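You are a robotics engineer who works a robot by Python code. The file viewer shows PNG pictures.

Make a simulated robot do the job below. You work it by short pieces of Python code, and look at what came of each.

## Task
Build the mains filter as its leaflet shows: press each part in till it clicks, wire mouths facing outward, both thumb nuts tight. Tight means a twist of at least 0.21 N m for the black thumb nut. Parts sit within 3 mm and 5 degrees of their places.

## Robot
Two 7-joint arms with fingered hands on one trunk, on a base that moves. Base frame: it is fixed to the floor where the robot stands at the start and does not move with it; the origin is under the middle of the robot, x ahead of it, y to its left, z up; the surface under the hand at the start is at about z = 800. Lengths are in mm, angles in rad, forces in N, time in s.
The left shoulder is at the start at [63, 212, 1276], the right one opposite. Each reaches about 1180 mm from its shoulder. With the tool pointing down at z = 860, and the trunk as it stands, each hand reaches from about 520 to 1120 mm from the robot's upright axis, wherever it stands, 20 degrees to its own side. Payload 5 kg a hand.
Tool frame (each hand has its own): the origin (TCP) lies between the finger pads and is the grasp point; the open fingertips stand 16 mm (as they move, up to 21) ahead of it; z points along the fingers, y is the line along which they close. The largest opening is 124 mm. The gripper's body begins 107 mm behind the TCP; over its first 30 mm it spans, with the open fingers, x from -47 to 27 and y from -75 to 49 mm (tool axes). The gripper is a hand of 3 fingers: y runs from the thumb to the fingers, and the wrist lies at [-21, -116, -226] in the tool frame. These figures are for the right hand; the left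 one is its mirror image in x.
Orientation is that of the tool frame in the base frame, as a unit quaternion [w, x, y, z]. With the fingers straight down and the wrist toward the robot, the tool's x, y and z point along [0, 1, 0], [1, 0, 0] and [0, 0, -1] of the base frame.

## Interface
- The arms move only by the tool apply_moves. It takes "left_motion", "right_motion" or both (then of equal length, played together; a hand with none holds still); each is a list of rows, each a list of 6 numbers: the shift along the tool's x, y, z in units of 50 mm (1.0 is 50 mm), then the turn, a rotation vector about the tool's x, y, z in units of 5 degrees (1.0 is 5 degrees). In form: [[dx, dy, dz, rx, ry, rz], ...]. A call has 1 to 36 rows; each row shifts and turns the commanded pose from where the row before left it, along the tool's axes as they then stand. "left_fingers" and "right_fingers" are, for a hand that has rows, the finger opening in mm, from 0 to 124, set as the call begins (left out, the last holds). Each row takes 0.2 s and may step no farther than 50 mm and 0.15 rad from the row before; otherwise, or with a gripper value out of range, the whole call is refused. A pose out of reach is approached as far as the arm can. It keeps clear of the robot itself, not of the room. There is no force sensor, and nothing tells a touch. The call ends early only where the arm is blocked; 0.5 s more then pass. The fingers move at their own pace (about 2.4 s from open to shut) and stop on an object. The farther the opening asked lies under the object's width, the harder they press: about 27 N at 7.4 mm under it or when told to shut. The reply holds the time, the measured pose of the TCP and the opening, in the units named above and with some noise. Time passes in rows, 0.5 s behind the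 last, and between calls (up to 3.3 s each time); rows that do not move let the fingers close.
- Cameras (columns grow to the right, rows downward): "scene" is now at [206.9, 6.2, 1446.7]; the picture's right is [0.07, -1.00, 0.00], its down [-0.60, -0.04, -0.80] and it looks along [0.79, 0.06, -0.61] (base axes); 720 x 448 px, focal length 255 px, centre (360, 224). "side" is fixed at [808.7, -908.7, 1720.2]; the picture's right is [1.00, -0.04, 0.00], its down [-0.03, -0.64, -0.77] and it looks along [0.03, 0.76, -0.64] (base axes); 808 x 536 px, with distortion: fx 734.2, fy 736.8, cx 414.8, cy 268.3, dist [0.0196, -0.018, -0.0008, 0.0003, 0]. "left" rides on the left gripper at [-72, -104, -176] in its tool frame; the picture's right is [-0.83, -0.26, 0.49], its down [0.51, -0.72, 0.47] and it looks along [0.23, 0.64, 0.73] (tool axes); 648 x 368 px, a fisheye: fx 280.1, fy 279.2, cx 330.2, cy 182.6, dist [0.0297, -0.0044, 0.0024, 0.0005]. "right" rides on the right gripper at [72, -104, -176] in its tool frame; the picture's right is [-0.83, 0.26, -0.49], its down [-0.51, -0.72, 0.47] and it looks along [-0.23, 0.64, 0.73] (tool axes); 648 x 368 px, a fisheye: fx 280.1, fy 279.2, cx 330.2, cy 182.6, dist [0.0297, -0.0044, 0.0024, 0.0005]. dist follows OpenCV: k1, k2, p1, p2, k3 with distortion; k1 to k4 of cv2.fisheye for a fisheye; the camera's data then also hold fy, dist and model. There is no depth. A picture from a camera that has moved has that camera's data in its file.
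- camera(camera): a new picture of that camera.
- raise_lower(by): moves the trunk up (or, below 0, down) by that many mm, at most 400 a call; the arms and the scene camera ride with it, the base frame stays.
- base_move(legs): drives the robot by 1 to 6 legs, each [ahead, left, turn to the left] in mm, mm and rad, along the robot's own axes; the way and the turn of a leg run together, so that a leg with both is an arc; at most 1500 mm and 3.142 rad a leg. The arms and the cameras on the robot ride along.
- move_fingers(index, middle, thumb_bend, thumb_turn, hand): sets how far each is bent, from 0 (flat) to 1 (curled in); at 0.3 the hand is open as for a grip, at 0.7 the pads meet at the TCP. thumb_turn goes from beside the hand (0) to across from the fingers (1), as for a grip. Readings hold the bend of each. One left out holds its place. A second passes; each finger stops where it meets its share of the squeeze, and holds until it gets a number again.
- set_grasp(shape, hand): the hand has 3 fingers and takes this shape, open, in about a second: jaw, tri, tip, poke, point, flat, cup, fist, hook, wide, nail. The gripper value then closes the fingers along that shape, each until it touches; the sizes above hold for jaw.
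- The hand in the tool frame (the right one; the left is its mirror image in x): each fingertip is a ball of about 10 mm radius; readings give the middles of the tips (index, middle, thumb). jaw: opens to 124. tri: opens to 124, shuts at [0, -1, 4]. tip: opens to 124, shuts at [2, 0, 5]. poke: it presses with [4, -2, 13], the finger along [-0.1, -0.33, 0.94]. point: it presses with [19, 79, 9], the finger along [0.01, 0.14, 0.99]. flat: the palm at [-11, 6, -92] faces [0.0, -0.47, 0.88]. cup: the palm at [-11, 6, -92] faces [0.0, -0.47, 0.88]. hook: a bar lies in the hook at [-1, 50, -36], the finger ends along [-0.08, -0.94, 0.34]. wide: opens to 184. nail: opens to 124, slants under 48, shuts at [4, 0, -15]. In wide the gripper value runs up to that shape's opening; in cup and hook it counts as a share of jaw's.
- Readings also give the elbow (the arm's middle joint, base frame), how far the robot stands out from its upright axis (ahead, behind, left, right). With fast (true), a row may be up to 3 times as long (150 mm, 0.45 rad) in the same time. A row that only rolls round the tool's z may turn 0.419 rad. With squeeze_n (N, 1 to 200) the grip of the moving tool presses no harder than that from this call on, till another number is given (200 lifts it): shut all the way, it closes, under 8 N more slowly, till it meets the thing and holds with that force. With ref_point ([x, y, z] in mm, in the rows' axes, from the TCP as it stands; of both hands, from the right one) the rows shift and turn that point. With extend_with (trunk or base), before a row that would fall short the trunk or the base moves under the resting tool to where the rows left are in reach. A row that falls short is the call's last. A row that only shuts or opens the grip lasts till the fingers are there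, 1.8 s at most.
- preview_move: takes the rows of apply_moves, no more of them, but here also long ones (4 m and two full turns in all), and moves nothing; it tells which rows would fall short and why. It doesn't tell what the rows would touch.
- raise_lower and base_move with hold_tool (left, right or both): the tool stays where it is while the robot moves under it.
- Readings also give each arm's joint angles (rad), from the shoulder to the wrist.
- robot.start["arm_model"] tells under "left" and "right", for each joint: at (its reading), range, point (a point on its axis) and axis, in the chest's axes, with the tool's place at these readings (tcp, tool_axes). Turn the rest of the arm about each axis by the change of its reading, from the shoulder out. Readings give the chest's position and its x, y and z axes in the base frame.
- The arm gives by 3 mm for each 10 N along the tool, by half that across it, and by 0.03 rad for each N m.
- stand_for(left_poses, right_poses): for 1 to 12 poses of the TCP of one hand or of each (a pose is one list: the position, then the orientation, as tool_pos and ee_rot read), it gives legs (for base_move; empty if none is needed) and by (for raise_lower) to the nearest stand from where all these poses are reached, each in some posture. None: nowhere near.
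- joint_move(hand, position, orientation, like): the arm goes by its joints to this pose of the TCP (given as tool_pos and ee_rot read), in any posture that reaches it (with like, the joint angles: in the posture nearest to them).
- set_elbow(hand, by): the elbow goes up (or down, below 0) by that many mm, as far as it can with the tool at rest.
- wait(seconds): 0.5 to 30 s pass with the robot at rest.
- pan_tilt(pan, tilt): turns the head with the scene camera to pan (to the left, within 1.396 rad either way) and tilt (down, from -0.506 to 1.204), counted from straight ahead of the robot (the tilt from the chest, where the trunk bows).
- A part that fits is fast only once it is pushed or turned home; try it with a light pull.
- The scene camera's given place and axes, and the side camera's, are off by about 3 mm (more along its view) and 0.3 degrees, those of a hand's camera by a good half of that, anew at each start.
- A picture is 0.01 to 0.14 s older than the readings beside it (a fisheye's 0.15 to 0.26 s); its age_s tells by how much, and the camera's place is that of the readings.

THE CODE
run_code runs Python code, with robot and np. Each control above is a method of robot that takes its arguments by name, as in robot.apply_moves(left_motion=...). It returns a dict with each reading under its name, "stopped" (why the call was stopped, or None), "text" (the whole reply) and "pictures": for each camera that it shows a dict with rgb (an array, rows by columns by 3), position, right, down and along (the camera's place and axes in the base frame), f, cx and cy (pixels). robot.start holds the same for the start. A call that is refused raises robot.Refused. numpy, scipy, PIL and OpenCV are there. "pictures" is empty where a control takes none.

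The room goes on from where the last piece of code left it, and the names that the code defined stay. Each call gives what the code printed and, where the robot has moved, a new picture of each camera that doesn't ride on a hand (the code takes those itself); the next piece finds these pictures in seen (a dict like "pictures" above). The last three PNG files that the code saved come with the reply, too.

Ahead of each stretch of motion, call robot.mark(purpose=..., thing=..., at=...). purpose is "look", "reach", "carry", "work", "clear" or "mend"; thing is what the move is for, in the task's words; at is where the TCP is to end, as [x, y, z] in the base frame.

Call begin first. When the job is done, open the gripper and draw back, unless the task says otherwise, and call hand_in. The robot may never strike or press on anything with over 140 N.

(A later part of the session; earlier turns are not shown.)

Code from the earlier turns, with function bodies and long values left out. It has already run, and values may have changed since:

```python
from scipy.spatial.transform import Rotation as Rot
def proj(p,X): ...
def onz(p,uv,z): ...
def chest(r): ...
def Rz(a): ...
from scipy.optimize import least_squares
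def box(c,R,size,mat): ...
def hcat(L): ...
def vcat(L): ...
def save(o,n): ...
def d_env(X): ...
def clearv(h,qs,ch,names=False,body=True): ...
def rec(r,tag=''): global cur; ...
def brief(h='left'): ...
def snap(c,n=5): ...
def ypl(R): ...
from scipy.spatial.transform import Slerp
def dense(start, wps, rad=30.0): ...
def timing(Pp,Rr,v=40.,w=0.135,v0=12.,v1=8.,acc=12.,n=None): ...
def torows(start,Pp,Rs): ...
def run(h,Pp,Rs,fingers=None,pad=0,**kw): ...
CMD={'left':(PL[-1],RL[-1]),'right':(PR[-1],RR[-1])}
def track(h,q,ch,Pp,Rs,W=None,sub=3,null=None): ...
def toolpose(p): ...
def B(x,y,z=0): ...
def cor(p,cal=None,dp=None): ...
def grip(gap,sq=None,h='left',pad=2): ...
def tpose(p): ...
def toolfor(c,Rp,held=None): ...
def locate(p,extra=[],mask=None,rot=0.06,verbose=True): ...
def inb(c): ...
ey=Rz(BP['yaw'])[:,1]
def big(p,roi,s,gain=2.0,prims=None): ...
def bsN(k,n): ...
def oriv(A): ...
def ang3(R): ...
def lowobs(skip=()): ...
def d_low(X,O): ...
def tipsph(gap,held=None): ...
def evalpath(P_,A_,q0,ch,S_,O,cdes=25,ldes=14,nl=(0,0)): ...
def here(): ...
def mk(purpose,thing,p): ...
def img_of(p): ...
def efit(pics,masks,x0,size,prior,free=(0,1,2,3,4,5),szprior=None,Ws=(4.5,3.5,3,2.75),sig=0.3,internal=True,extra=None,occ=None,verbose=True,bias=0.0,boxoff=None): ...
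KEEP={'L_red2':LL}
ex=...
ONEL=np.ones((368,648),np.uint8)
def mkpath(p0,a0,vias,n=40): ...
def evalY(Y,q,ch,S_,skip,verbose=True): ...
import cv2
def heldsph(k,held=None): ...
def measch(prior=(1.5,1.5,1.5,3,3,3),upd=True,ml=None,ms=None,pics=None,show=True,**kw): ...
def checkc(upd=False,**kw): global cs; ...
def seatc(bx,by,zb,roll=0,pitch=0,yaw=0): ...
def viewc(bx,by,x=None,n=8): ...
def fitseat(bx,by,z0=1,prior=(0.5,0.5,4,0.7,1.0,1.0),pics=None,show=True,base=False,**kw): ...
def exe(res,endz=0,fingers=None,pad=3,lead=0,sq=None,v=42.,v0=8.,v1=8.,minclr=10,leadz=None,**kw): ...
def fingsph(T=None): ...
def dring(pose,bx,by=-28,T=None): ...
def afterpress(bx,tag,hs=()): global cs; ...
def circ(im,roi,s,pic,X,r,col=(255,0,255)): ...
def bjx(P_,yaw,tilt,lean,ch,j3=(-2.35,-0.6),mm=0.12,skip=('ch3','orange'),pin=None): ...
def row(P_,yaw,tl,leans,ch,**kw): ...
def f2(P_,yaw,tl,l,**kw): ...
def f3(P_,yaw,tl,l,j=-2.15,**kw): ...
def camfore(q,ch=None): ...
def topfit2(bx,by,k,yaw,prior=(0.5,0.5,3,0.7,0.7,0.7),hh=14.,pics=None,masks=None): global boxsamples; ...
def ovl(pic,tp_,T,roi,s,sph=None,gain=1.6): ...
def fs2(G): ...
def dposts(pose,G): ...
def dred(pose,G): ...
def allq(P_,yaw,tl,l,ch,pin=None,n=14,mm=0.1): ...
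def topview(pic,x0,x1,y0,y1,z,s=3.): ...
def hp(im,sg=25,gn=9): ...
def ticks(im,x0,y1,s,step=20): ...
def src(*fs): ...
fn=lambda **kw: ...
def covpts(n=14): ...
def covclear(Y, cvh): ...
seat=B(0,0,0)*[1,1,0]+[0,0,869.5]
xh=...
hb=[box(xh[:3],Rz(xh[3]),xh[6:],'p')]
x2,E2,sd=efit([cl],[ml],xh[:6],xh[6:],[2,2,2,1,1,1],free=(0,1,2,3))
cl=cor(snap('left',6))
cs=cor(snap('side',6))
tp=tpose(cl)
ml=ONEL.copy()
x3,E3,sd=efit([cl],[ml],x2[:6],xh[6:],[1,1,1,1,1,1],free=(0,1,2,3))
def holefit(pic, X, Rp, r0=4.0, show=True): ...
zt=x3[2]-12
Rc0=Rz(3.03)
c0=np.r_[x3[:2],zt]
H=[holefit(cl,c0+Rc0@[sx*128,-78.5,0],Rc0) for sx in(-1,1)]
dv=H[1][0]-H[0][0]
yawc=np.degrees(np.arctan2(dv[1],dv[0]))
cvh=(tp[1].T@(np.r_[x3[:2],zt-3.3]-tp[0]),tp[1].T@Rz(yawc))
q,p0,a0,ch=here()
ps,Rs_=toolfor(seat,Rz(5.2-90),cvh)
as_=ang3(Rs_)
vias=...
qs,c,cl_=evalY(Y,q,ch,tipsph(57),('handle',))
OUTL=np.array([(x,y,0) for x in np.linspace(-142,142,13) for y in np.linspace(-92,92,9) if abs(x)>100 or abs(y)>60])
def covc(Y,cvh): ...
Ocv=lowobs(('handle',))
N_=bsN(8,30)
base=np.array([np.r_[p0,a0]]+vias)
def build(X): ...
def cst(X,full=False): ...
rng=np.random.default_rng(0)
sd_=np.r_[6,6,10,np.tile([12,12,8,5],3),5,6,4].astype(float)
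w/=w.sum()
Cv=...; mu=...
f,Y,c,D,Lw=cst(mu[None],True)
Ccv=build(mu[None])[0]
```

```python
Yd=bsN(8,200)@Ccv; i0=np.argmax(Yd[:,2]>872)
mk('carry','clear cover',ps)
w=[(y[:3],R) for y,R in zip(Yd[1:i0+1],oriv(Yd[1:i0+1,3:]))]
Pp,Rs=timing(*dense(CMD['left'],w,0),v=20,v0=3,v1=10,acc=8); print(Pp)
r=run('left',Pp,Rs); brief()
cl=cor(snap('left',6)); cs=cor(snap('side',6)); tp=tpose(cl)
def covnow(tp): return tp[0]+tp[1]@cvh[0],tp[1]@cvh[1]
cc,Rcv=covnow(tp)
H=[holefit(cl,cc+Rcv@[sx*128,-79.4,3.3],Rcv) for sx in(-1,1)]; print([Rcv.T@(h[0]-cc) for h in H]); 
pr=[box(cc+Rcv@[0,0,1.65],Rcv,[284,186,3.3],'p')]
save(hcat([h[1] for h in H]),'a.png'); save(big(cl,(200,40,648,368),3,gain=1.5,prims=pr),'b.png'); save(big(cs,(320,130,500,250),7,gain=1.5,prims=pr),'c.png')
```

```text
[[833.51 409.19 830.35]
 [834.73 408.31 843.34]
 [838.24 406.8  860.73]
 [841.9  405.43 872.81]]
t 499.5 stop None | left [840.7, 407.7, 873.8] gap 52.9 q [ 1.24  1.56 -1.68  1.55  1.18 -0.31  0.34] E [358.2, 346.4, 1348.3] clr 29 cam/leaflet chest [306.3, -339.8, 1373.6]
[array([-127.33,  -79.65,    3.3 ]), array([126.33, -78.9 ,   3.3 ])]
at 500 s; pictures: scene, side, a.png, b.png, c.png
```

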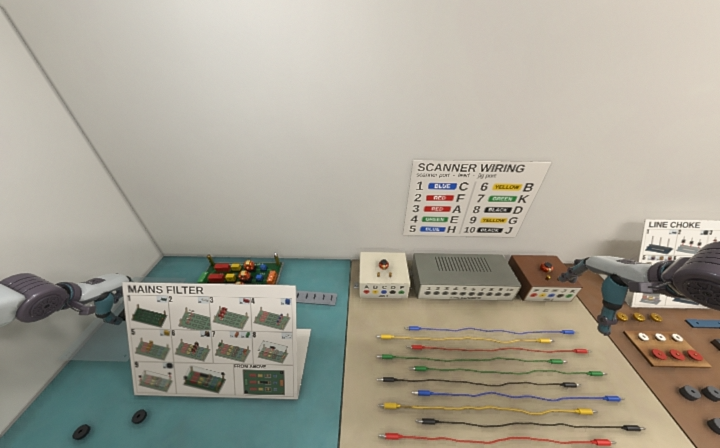

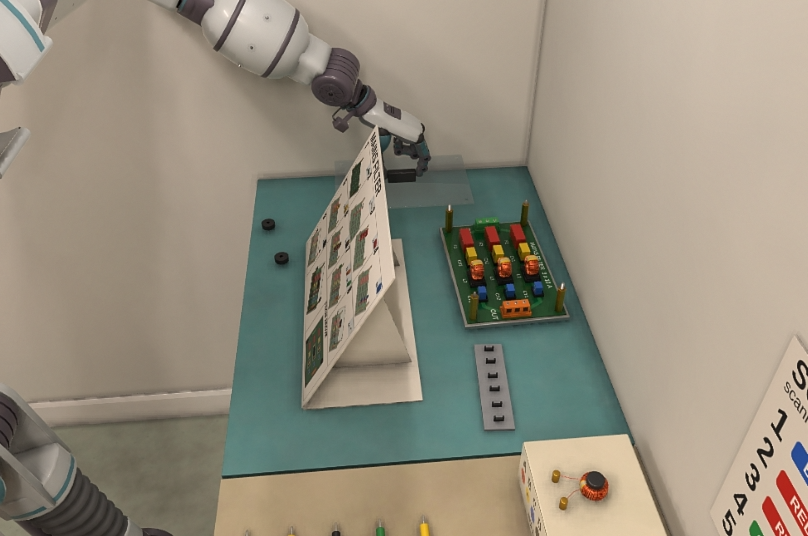

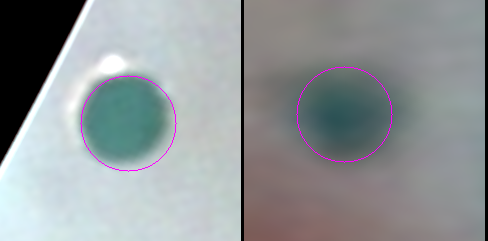

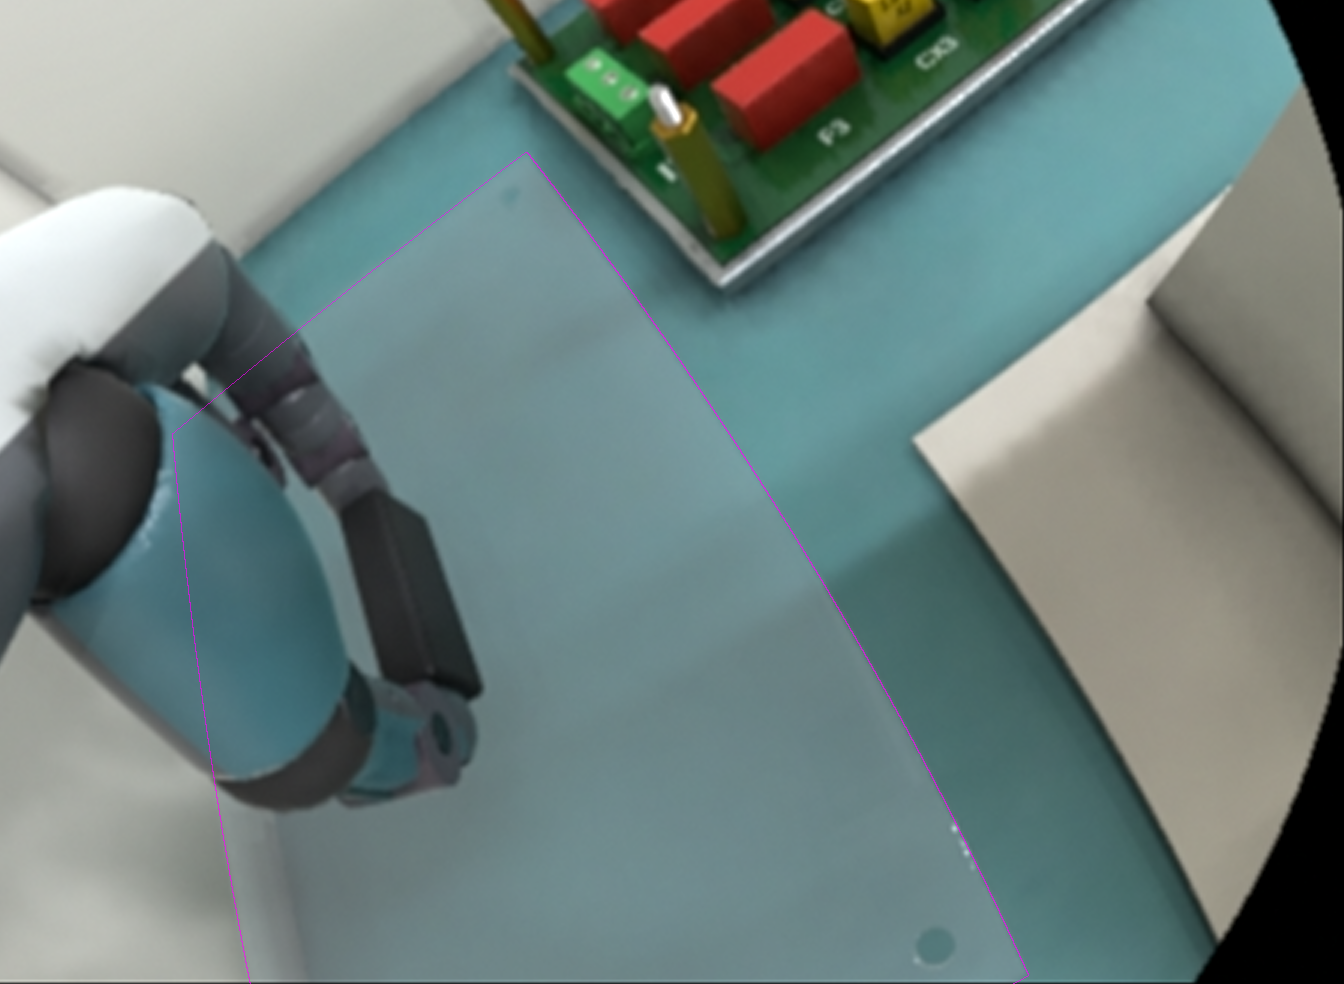

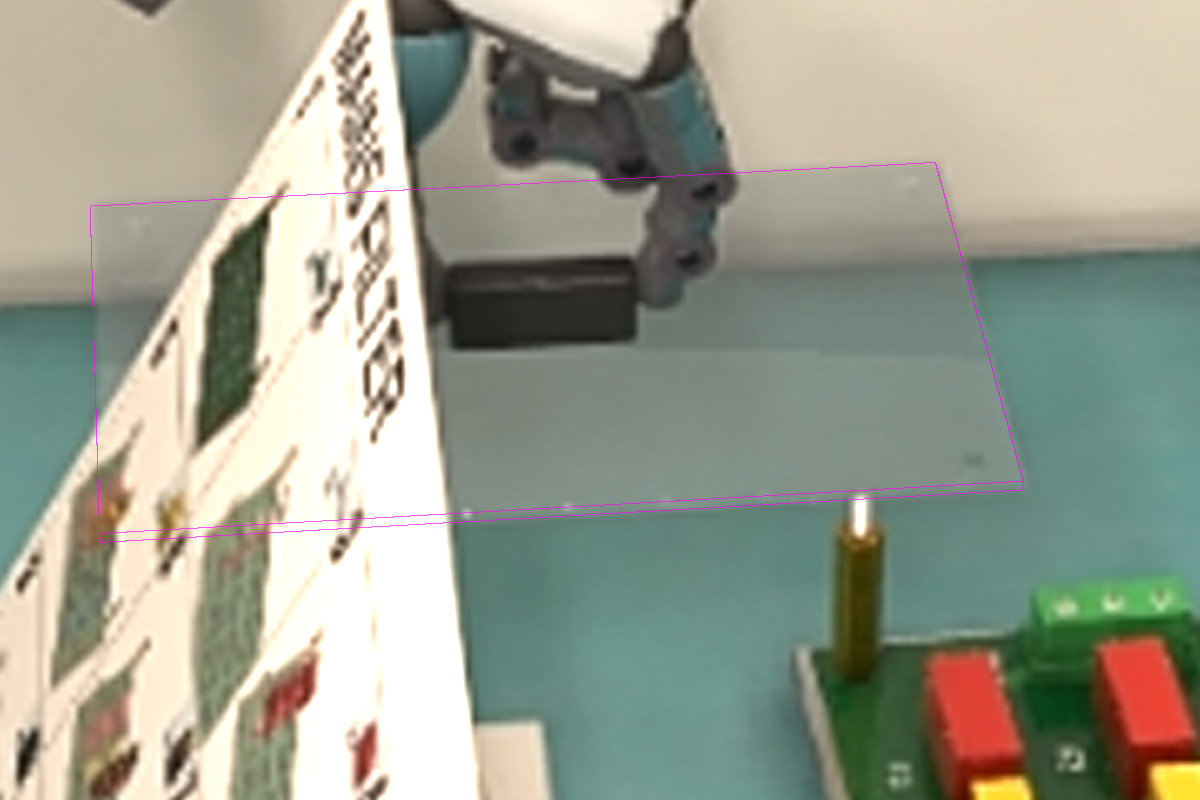

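```python
w=[(y[:3],R) for y,R in zip(Yd[i0+1:],oriv(Yd[i0+1:,3:]))]
Pp,Rs=timing(*dense(CMD['left'],w,0),v=32,v0=6,v1=4,acc=7); 
qs=track('left',cur['left_joint angles'],chest(cur),Pp,Rs); c,nm=clearv('left',qs,chest(cur),True); print(len(Pp),c.round(0),qs[-1])
pv=robot.preview_move(left_motion=torows(CMD['left'],Pp,Rs)); print(pv['text'][:300])
assert c.min()>18 and 'every row' in pv['text']
r=run('left',Pp,Rs,pad=1); brief(); YAW=-85
cl=cor(snap('left',8)); cs=cor(snap('side',8)); locate(cl['raw']); cl=cor(cl['raw']); tp=tpose(cl); print(tp[0],ang3(tp[1]),CMD['left'][0])
cc,Rcv=covnow(tp); pr=[box(cc+Rcv@[0,0,1.65],Rcv,[284,186,3.3],'p')]
save(big(cl,(200,40,648,368),3,gain=1.5,prims=pr),'b.png'); save(big(cs,(420,160,600,340),6,gain=1.5,prims=pr),'c.png')
```

```text
17 [28. 28. 26. 26. 27. 28. 28. 27. 27. 28. 31. 39. 55. 61. 60. 59. 58.] [ 1.36  1.03 -1.49  1.09  2.23 -1.15 -1.73]
every row is in reach
left fingertips at the last pose, as now bent (base frame): [[1025.0, 121.0, 915.0], [1025.0, 163.0, 991.0], [1018.0, 194.0, 915.0]]
t 503.3 stop None | left [1022.9, 155.1, 919.6] gap 52.6 q [ 1.4   1.04 -1.55  1.09  2.27 -1.14 -1.74] E [584.8, 266.6, 1281.5] clr 62 bulge/leaflet chest [307.2, -340.0, 1373.0]
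dp [-1.63  2.87 -0.15 -0.01  0.03  0.04] n 8 rms 0.21 max 0.53
[1019.47  158.48  919.84] [-84.57  -1.77  -6.78] [1022.7   155.56  918.41]
at 503 s; pictures: scene, side, b.png, c.png
```

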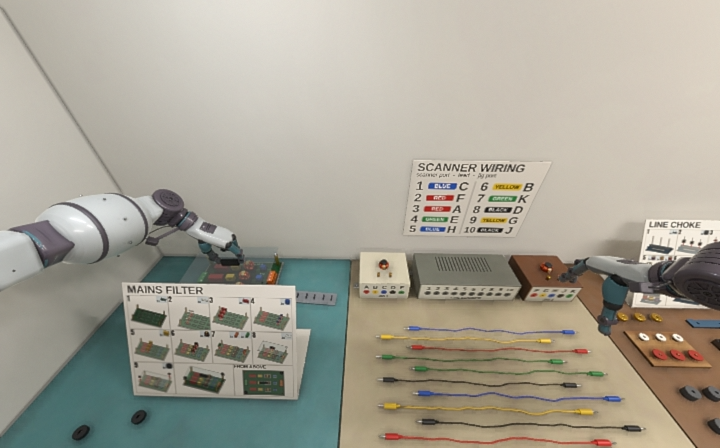

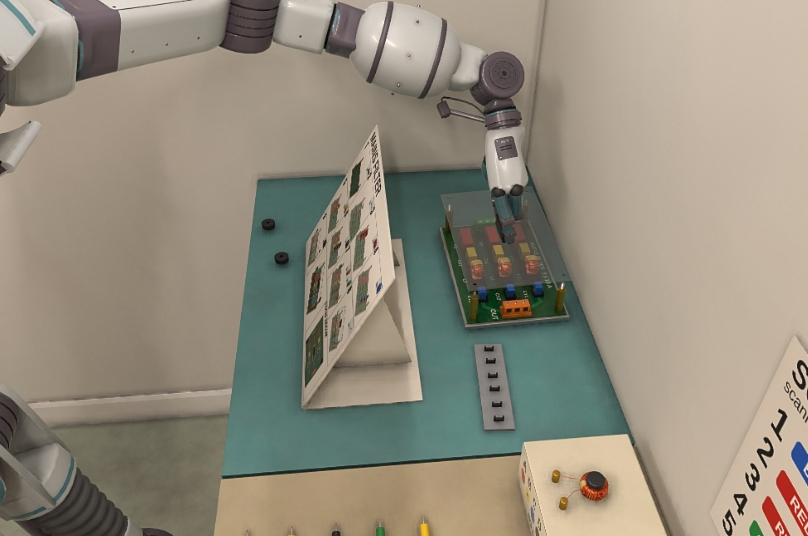

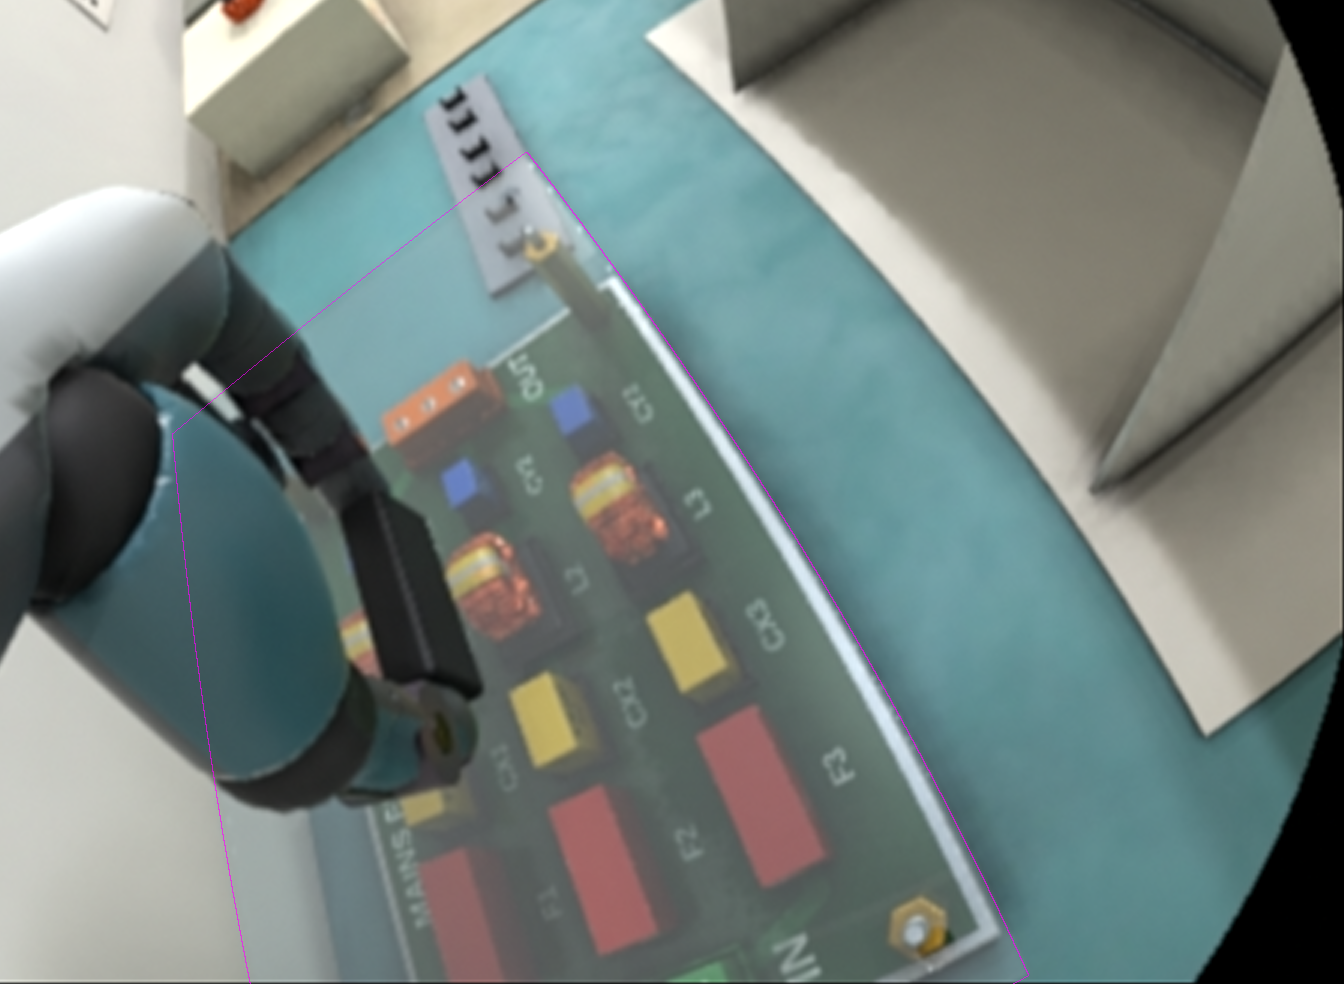

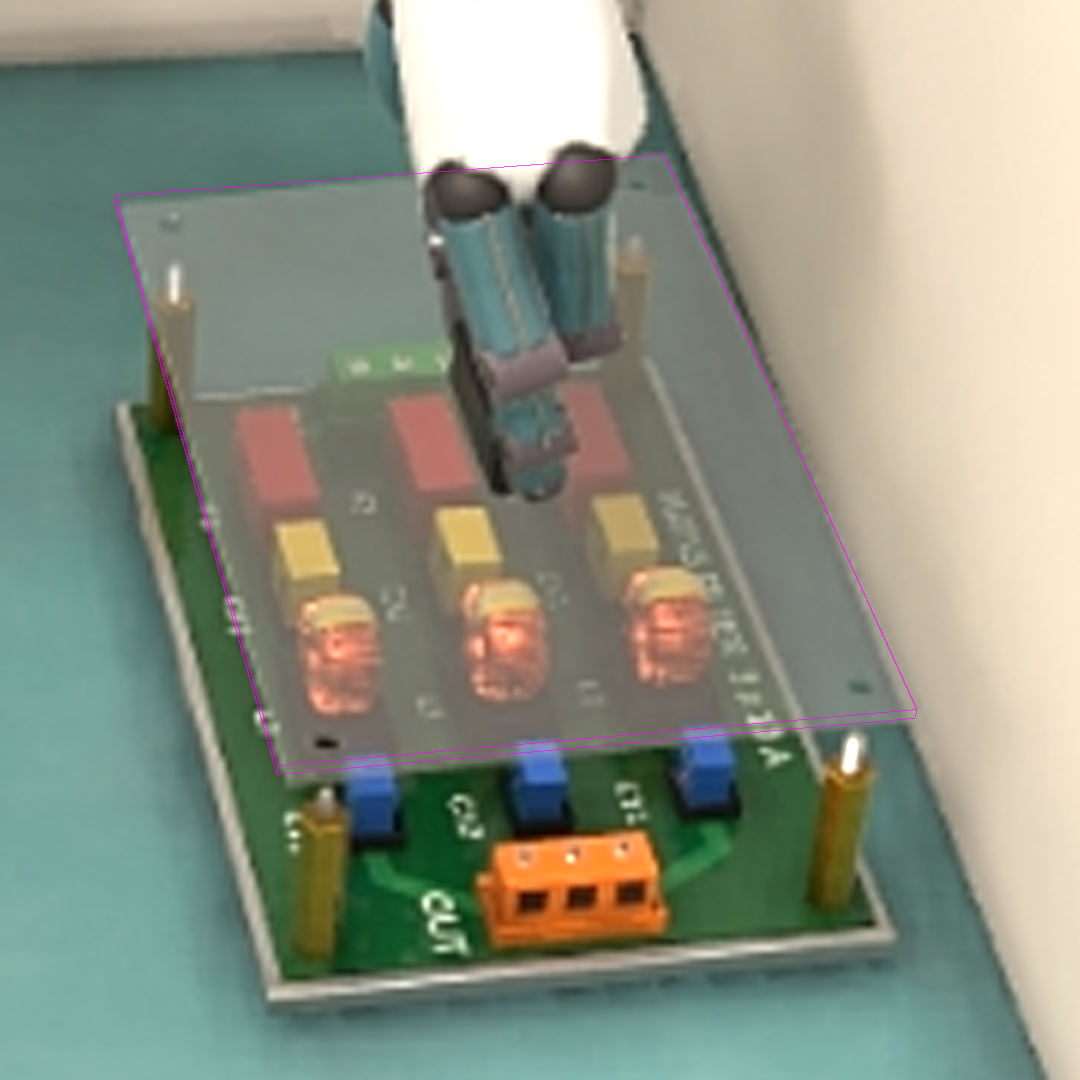

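```python
cs=cor(snap('side',16)); LLr=snap('left',12); locate(LLr); cl=cor(LLr); tp=tpose(cl); cc,Rcv=covnow(tp)
# cover axes: +x -> board -y ; +y -> board +x
HO={(s,t):np.array([-t*127.3,s*78.8,3.3]) for s in(-1,1) for t in(-1,1)}
def showholes(cc,Rcv,zc=None):
    rows=[]
    for pic,s_,hw in((cs,16,11),(cl,9,19)):
        ims=[]
        for (s,t),h in HO.items():
            if pic is cl and s==1: continue
            Xh=cc+Rcv@h; ztop=883 if s*t<0 else 877; Xs=B(s*78,t*127,0)*[1,1,0]+[0,0,ztop]; Xp=Xs*[1,1,0]+[0,0,869.5]
            u=proj(pic,(Xh+Xp)/2)[0]; roi=[int(u[0]-hw),int(u[1]-hw-(3 if pic is cs else 0)),int(u[0]+hw),int(u[1]+hw+(3 if pic is cs else 0))]
            if pic is cl and roi[3]>368: roi[1]-=roi[3]-368; roi[3]=368
            im=np.ascontiguousarray(big(pic,roi,s_,gain=1.7))
            for X,r_,col in((Xh,3.6,(255,0,255)),(Xs,2.5,(0,255,255)),(Xp,6,(255,0,0))):
                a=np.linspace(0,2*np.pi,24,endpoint=False); U=(proj(pic,X+np.c_[np.cos(a),np.sin(a),0*a]*r_)-roi[:2]+0.5)*s_
                for p_ in U: cv2.circle(im,(int(p_[0]),int(p_[1])),1,col,-1)
            ims.append(im)
        rows.append(hcat(ims))
    return vcat(rows)
save(showholes(cc,Rcv),'a.png'); print(inb(cc),ypl(Rcv) if 0 else Rot.from_matrix(Rcv).as_euler('ZYX',degrees=True))
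for k_,h in HO.items(): print(k_,inb(cc+Rcv@h),proj(cs,cc+Rcv@h)[0])
```

```text
dp [-1.64  2.89 -0.13 -0.01  0.03  0.04] n 8 rms 0.20 max 0.51
[-3.02  3.24 79.46] [-84.73   0.05  -0.16]
(-1, -1) [ -81.68 -124.15   82.86] [472.64 281.02]
(-1, 1) [-81.95 130.45  83.1 ] [447.43 196.14]
(1, -1) [  75.92 -123.98   82.42] [562.16 273.22]
(1, 1) [ 75.65 130.62  82.65] [525.46 190.31]
at 503 s; pictures: a.png
```

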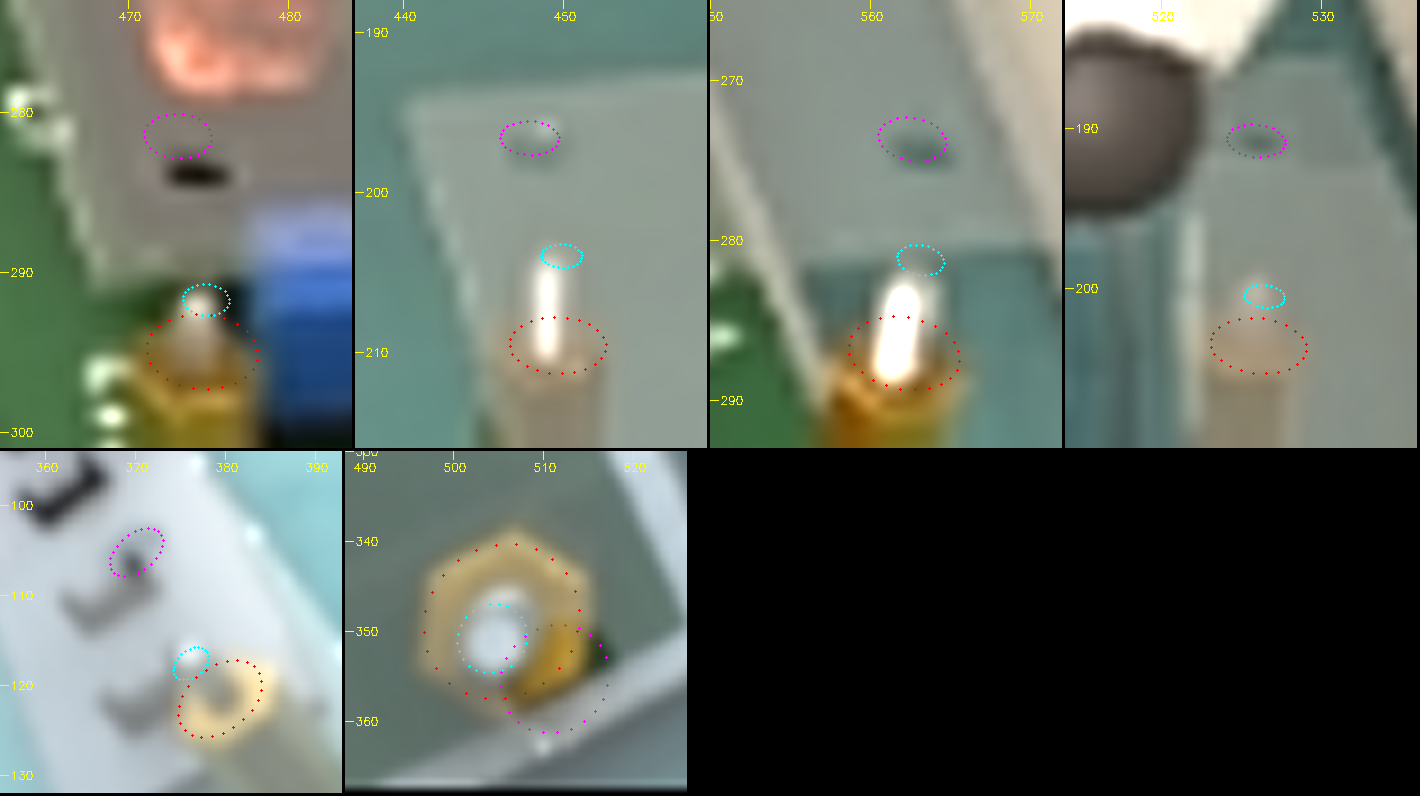

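```python
from scipy.ndimage import map_coordinates
def blob(pic,u,rx=2.6,ry=1.7,sign=-1,ch=None):
    im=img_of(pic).astype(float); g=im@[.3,.59,.11] if ch is None else im@ch
    u=np.array(u,float)
    for it in range(4):
        a=np.arange(-5,5.01,.25); U,V=np.meshgrid(a,a); val=map_coordinates(g,[u[1]+V,u[0]+U],order=3); e=np.hypot(U/rx,V/ry)
        ring=(e>1.15)&(e<1.6); A=np.c_[np.ones(ring.sum()),U[ring],V[ring]]; co=np.linalg.lstsq(A,val[ring],rcond=None)[0]
        d=np.maximum(sign*(val-co[0]-co[1]*U-co[2]*V),0)*(e<1.1); d=np.maximum(d-0.3*d.max(),0); u=u+[(d*U).sum()/d.sum(),(d*V).sum()/d.sum()]
    return u
US={(-1,-1):blob(cs,(473.8,283.4)),(-1,1):blob(cs,(447.8,196.9),2.2,1.3,ch=[1,-.3,-.3]),(1,-1):blob(cs,(562.5,274.2)),(1,1):blob(cs,(525.5,190.4),2.2,1.3)}
print(US)
def lineedge(pic,A,Bp,n=25,W=3,ch=np.array([1,-.3,-.2])):
    g=img_of(pic).astype(float)@ch; out=[]
    for f in np.linspace(0,1,n):
        X=A+(Bp-A)*f; u,u2=proj(pic,np.array([X,X+(Bp-A)*0.01])); t=(u2-u)/np.linalg.norm(u2-u); nr=np.array([t[1],-t[0]]); d=np.arange(-W,W+.01,.25)
        pr=np.mean([map_coordinates(g,[(u+d[:,None]*nr+o*t)[:,1],(u+d[:,None]*nr+o*t)[:,0]],order=3) for o in(-1,0,1)],0); out.append(pr)
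    return np.array(out)
ims=[]
for pic in (cs,):
    im=topview(pic,900,1140,0,320,cc[2]+3.3,4.); ims.append(ticks(np.clip(im*1.6,0,255).astype(np.uint8),900,320,4.))
save(ims[0],'a.png')
save(hcat([big(cl,(490,335,535,368),14,gain=1.6),big(KEEP['L_cvg'],(490,335,535,368),14,gain=1.6)]),'b.png')
save(hcat([big(cl,(355,85,400,130),14,gain=1.4),big(KEEP['L_cvg'],(355,85,400,130),14,gain=1.6)]),'c.png')
```

```text
{(-1, -1): array([474.25, 283.86]), (-1, 1): array([448.15, 197.57]), (1, -1): array([563.27, 274.6 ]), (1, 1): array([526.1 , 190.93])}
at 503 s; pictures: a.png, b.png, c.png
```

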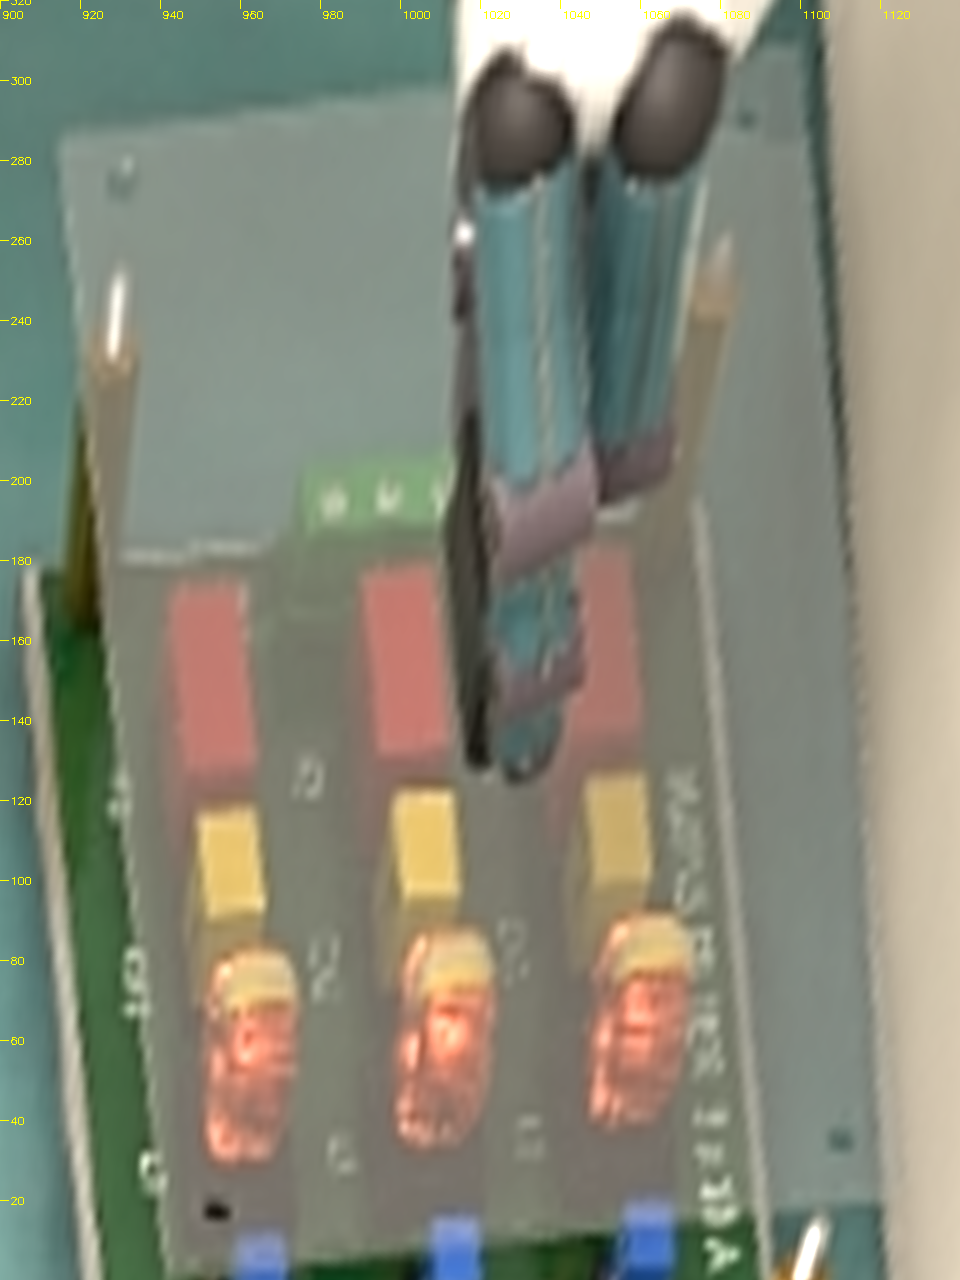

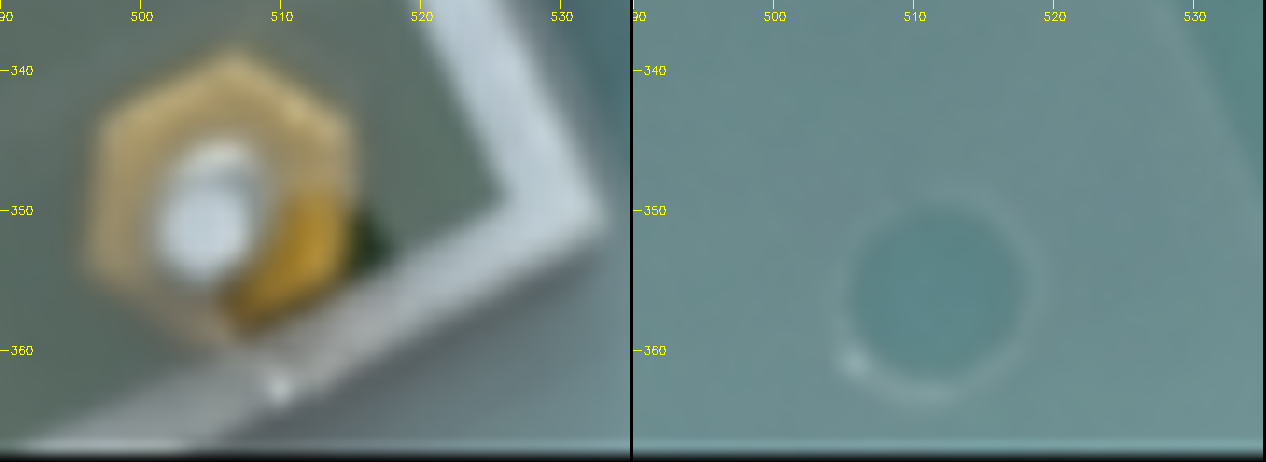

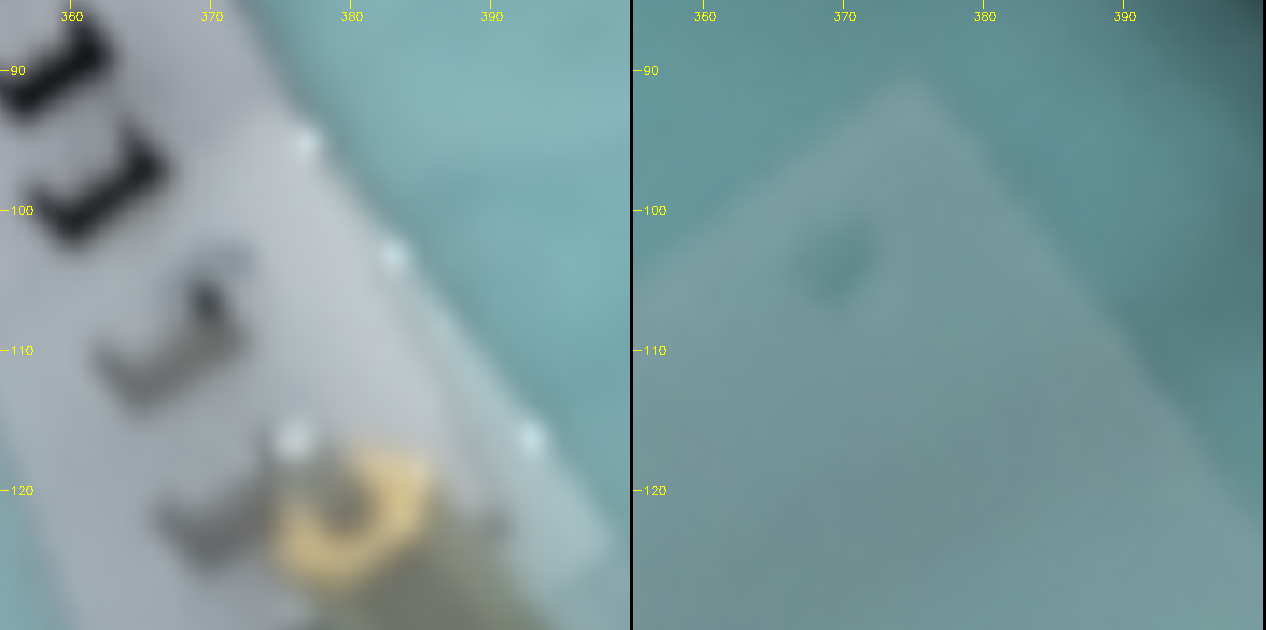

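```python
def covfit(US,UL,cc,Rcv,posts=None,a=78.4,b=127.3,verbose=True):
    def f(x):
        R=Rot.from_rotvec(np.radians(x[3:6])).as_matrix()@Rcv; c=cc+x[:3]; o=[]
        for (s,t),u in US.items(): o+=list((proj(cs,c+R@[-t*x[7],s*x[6],1.6])[0]+x[8:10]-u)/0.3)
        for (s,t),u in UL.items(): o+=list((proj(cl,c+R@[-t*x[7],s*x[6],1.6])[0]-u)/(0.5 if t>0 else 0.5))
        return np.r_[o,x[:3]/[1.5,1.5,1.2],x[3:6]/[1,1,.5],(x[6]-a)/0.6,(x[7]-b)/0.6,x[8:10]/0.3]
    s=least_squares(f,np.r_[np.zeros(6),a,b,0,0]); x=s.x; sd=np.sqrt(np.diag(np.linalg.inv(s.jac.T@s.jac)))
    R=Rot.from_rotvec(np.radians(x[3:6])).as_matrix()@Rcv; c=cc+x[:3]
    if verbose:
        print('x',x,'\nsd',sd,'\nres',s.fun[:-10].round(1))
        for s_,t in HO: print((s_,t),inb(c+R@[-t*x[7],s_*x[6],0]))
    return c,R,x
UL={(-1,1):np.array([511.6,355.3]),(-1,-1):np.array([370.0,104.9])}
c2,R2,xf=covfit(US,UL,cc,Rcv)
print(inb(onz(cl,np.array([[505.8,349.2],[380,121.7]]),869.5)[0]),inb(onz(cl,np.array([[380,121.7]]),869.5)[0]),inb(onz(cl,np.array([[504.3,351.3]]),882)[0]))
# posts in the side view: horizontal profiles
for s,t in HO:
    xs=np.arange(-12,12.01,.25); out=[]
    for z in (835,848,860):
        X=np.array([B(s*78,t*127,0)*[1,1,0]+[0,0,z]+[d,0,0] for d in xs]); U=proj(cs,X); im=img_of(cs).astype(float); g=map_coordinates(im[...,0]-im[...,2],[U[:,1],U[:,0]],order=3)
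        g=g-np.median(np.r_[g[:8],g[-8:]]); g=np.maximum(g,0); m=(g>0.4*g.max()); out.append(round(float((xs[m][0]+xs[m][-1])/2),1))
    print((s,t),out)
```

```text
x [  0.34  -0.83  -0.25   0.02  -0.72   0.12  78.73 128.81   0.66   0.31] 
sd [0.32 0.36 0.56 0.17 0.26 0.09 0.24 0.32 0.19 0.26] 
res [-1.4 -1.2 -0.4  0.1  0.3  0.4 -0.6 -0.3 -0.8 -0.5 -0.5  1.2]
(-1, -1) [ -81.08 -126.67   78.42]
(-1, 1) [-81.89 130.94  78.47]
(1, -1) [  76.37 -126.18   79.94]
(1, 1) [ 75.57 131.43  79.99]
[-78.37 127.75  54.  ] [ -78.57 -124.97   54.  ] [-77.93 127.77  66.5 ]
(-1, -1) [-0.1, 0.0, -0.5]
(-1, 1) [-0.8, -0.2, 0.2]
(1, -1) [0.1, -0.2, 0.0]
(1, 1) [0.6, 1.9, 1.1]
at 503 s; pictures: none, as the robot has not moved
```

```python
def movecov(dxy,dz,dyaw=0,droll=0,n=2,pad=2):
    p,R=CMD['left']; c=cc.copy(); Q=Rz(dyaw)@Rot.from_rotvec(np.radians(droll)*ey).as_matrix()
    p1=p+(Q-np.eye(3))@(tp[0]-c)+ex*dxy[0]+ey*dxy[1]+[0,0,dz]; R1=Q@R
    fr=np.linspace(0,1,n+1)[1:]; S_=Slerp([0,1],Rot.from_matrix([R,R1]))(fr).as_matrix()
    return run('left',[p+(p1-p)*f for f in fr],list(S_),pad=pad)
r=movecov((2.9,-2.9),-8.5,-0.3,0.4); brief()
def seecov():
    global cs,cl,tp,cc,Rcv
    cs=cor(snap('side',16)); LLr=snap('left',12); locate(LLr); cl=cor(LLr); tp=tpose(cl); cc,Rcv=covnow(tp)
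    print(tp[0],'cmd',CMD['left'][0],'meas',toolpose(LLr)[0],'cover',inb(cc),Rot.from_matrix(Rcv).as_euler('ZYX',degrees=True))
    save(showholes(cc,Rcv),'a.png')
seecov()
save(hcat([big(cl,(490,335,535,368),14,gain=1.6),big(cl,(355,85,400,130),14,gain=1.4)]),'b.png')
```

```text
t 504.5 stop None | left [1024.9, 153.6, 910.4] gap 52.6 q [ 1.4   1.02 -1.57  1.06  2.29 -1.14 -1.76] E [591.9, 258.5, 1276.9] clr 57 bulge/leaflet chest [306.3, -340.5, 1373.5]
dp [ 0.03  0.23  1.16 -0.01 -0.01 -0.1 ] n 10 rms 0.23 max 0.56
[1024.99  154.36  911.89] cmd [1026.02  152.95  909.9 ] meas [1025.12  154.34  910.7 ] cover [ 2.19 -1.46 71.48] [-85.21  -0.12   0.03]
at 504 s; pictures: scene, side, a.png, b.png
```

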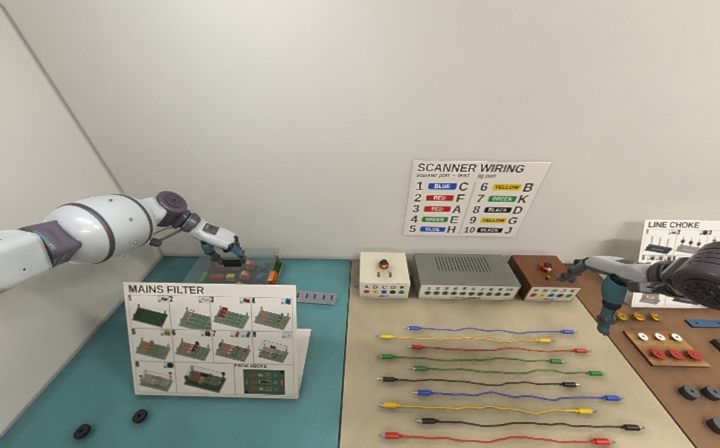

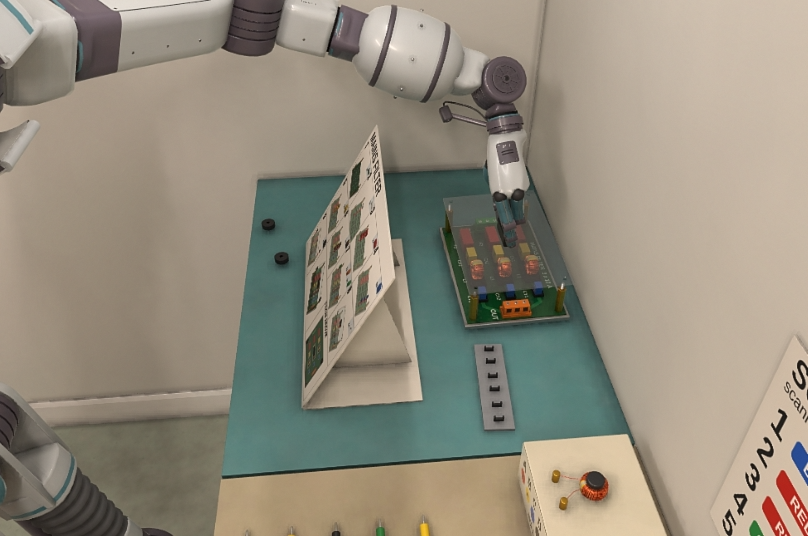

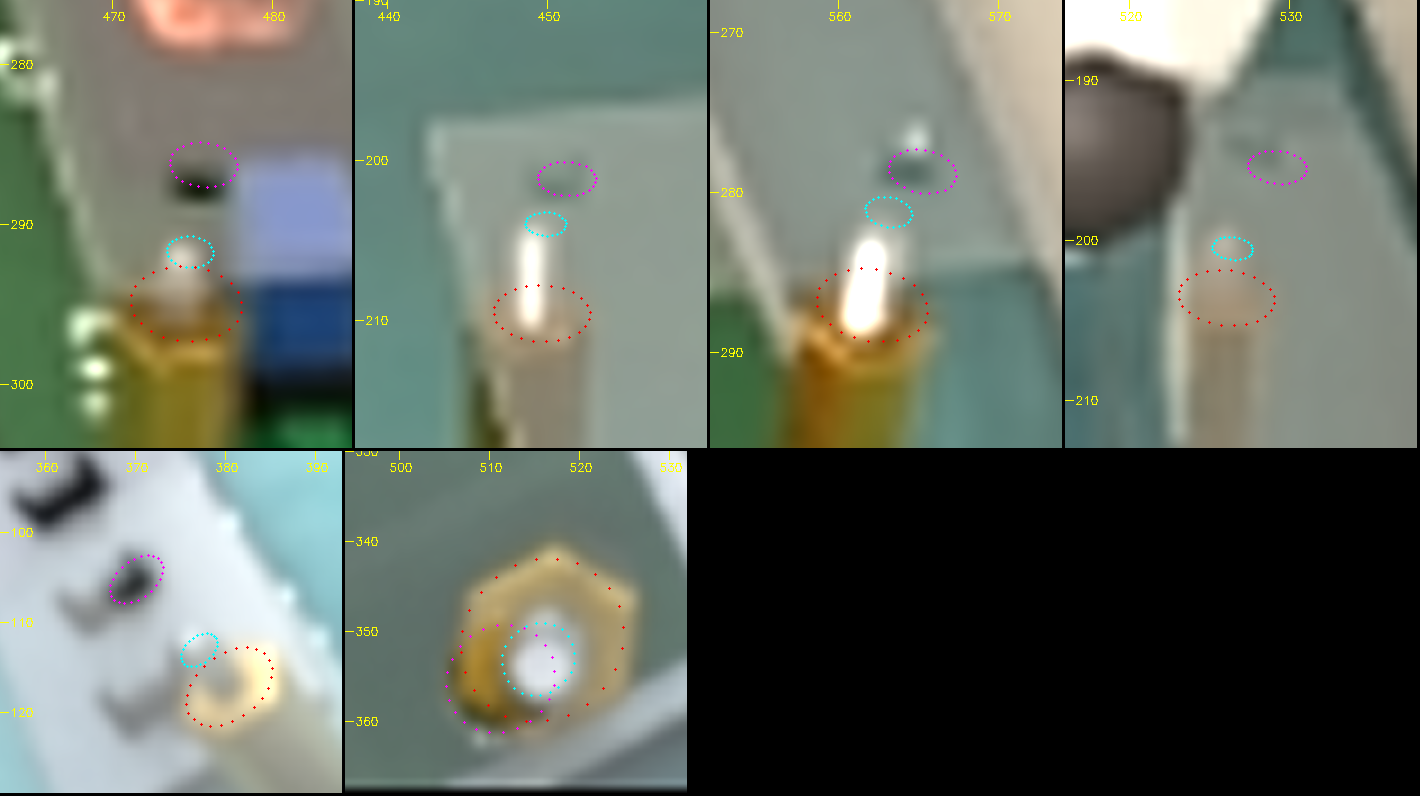

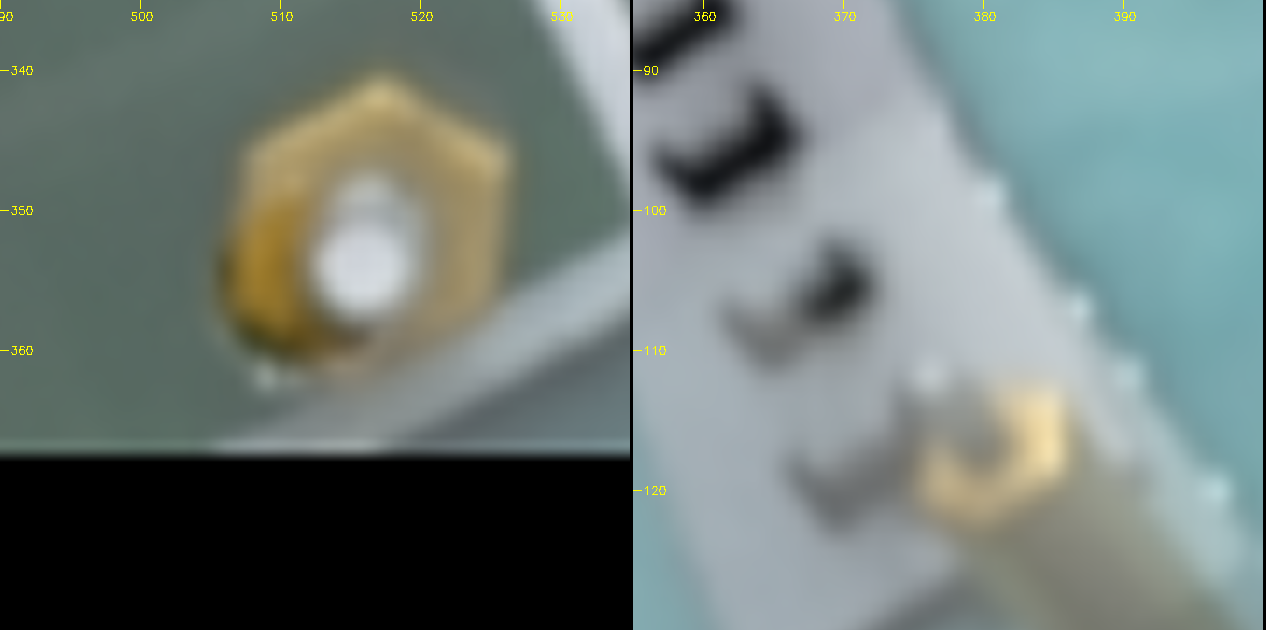

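```python
def settle(s=0.5):
    r=rec(robot.wait(seconds=s),'wait'); cur['cmd']=CMD['left']
settle(); brief(); seecov()
save(hcat([big(cl,(490,335,535,368),14,gain=1.6),big(cl,(355,85,400,130),14,gain=1.4)]),'b.png')
US={(-1,-1):blob(cs,(475,287.5)),(-1,1):blob(cs,(450.5,201.5),2.2,1.3,ch=[1,-.3,-.3]),(1,-1):blob(cs,(564.3,278.8),2.3,1.3),(1,1):blob(cs,(527.5,194.2),2.2,1.3)}; print(US)
```

```text
t 505.0 stop None | left [1025.0, 153.6, 910.6] gap 52.6 q [ 1.4   1.02 -1.57  1.06  2.29 -1.14 -1.76] E [591.9, 258.5, 1276.9] clr 57 bulge/leaflet chest [306.2, -340.4, 1373.5]
dp [ 0.34 -0.03  0.64 -0.03 -0.01 -0.05] n 10 rms 0.17 max 0.36
[1025.43  154.17  911.52] cmd [1026.02  152.95  909.9 ] meas [1025.16  154.37  910.8 ] cover [ 2.62 -1.69 71.1 ] [-85.16  -0.13   0.05]
{(-1, -1): array([475.56, 287.69]), (-1, 1): array([450.77, 201.83]), (1, -1): array([564.34, 278.89]), (1, 1): array([527.9 , 194.58])}
at 505 s; pictures: scene, side, a.png, b.png
```

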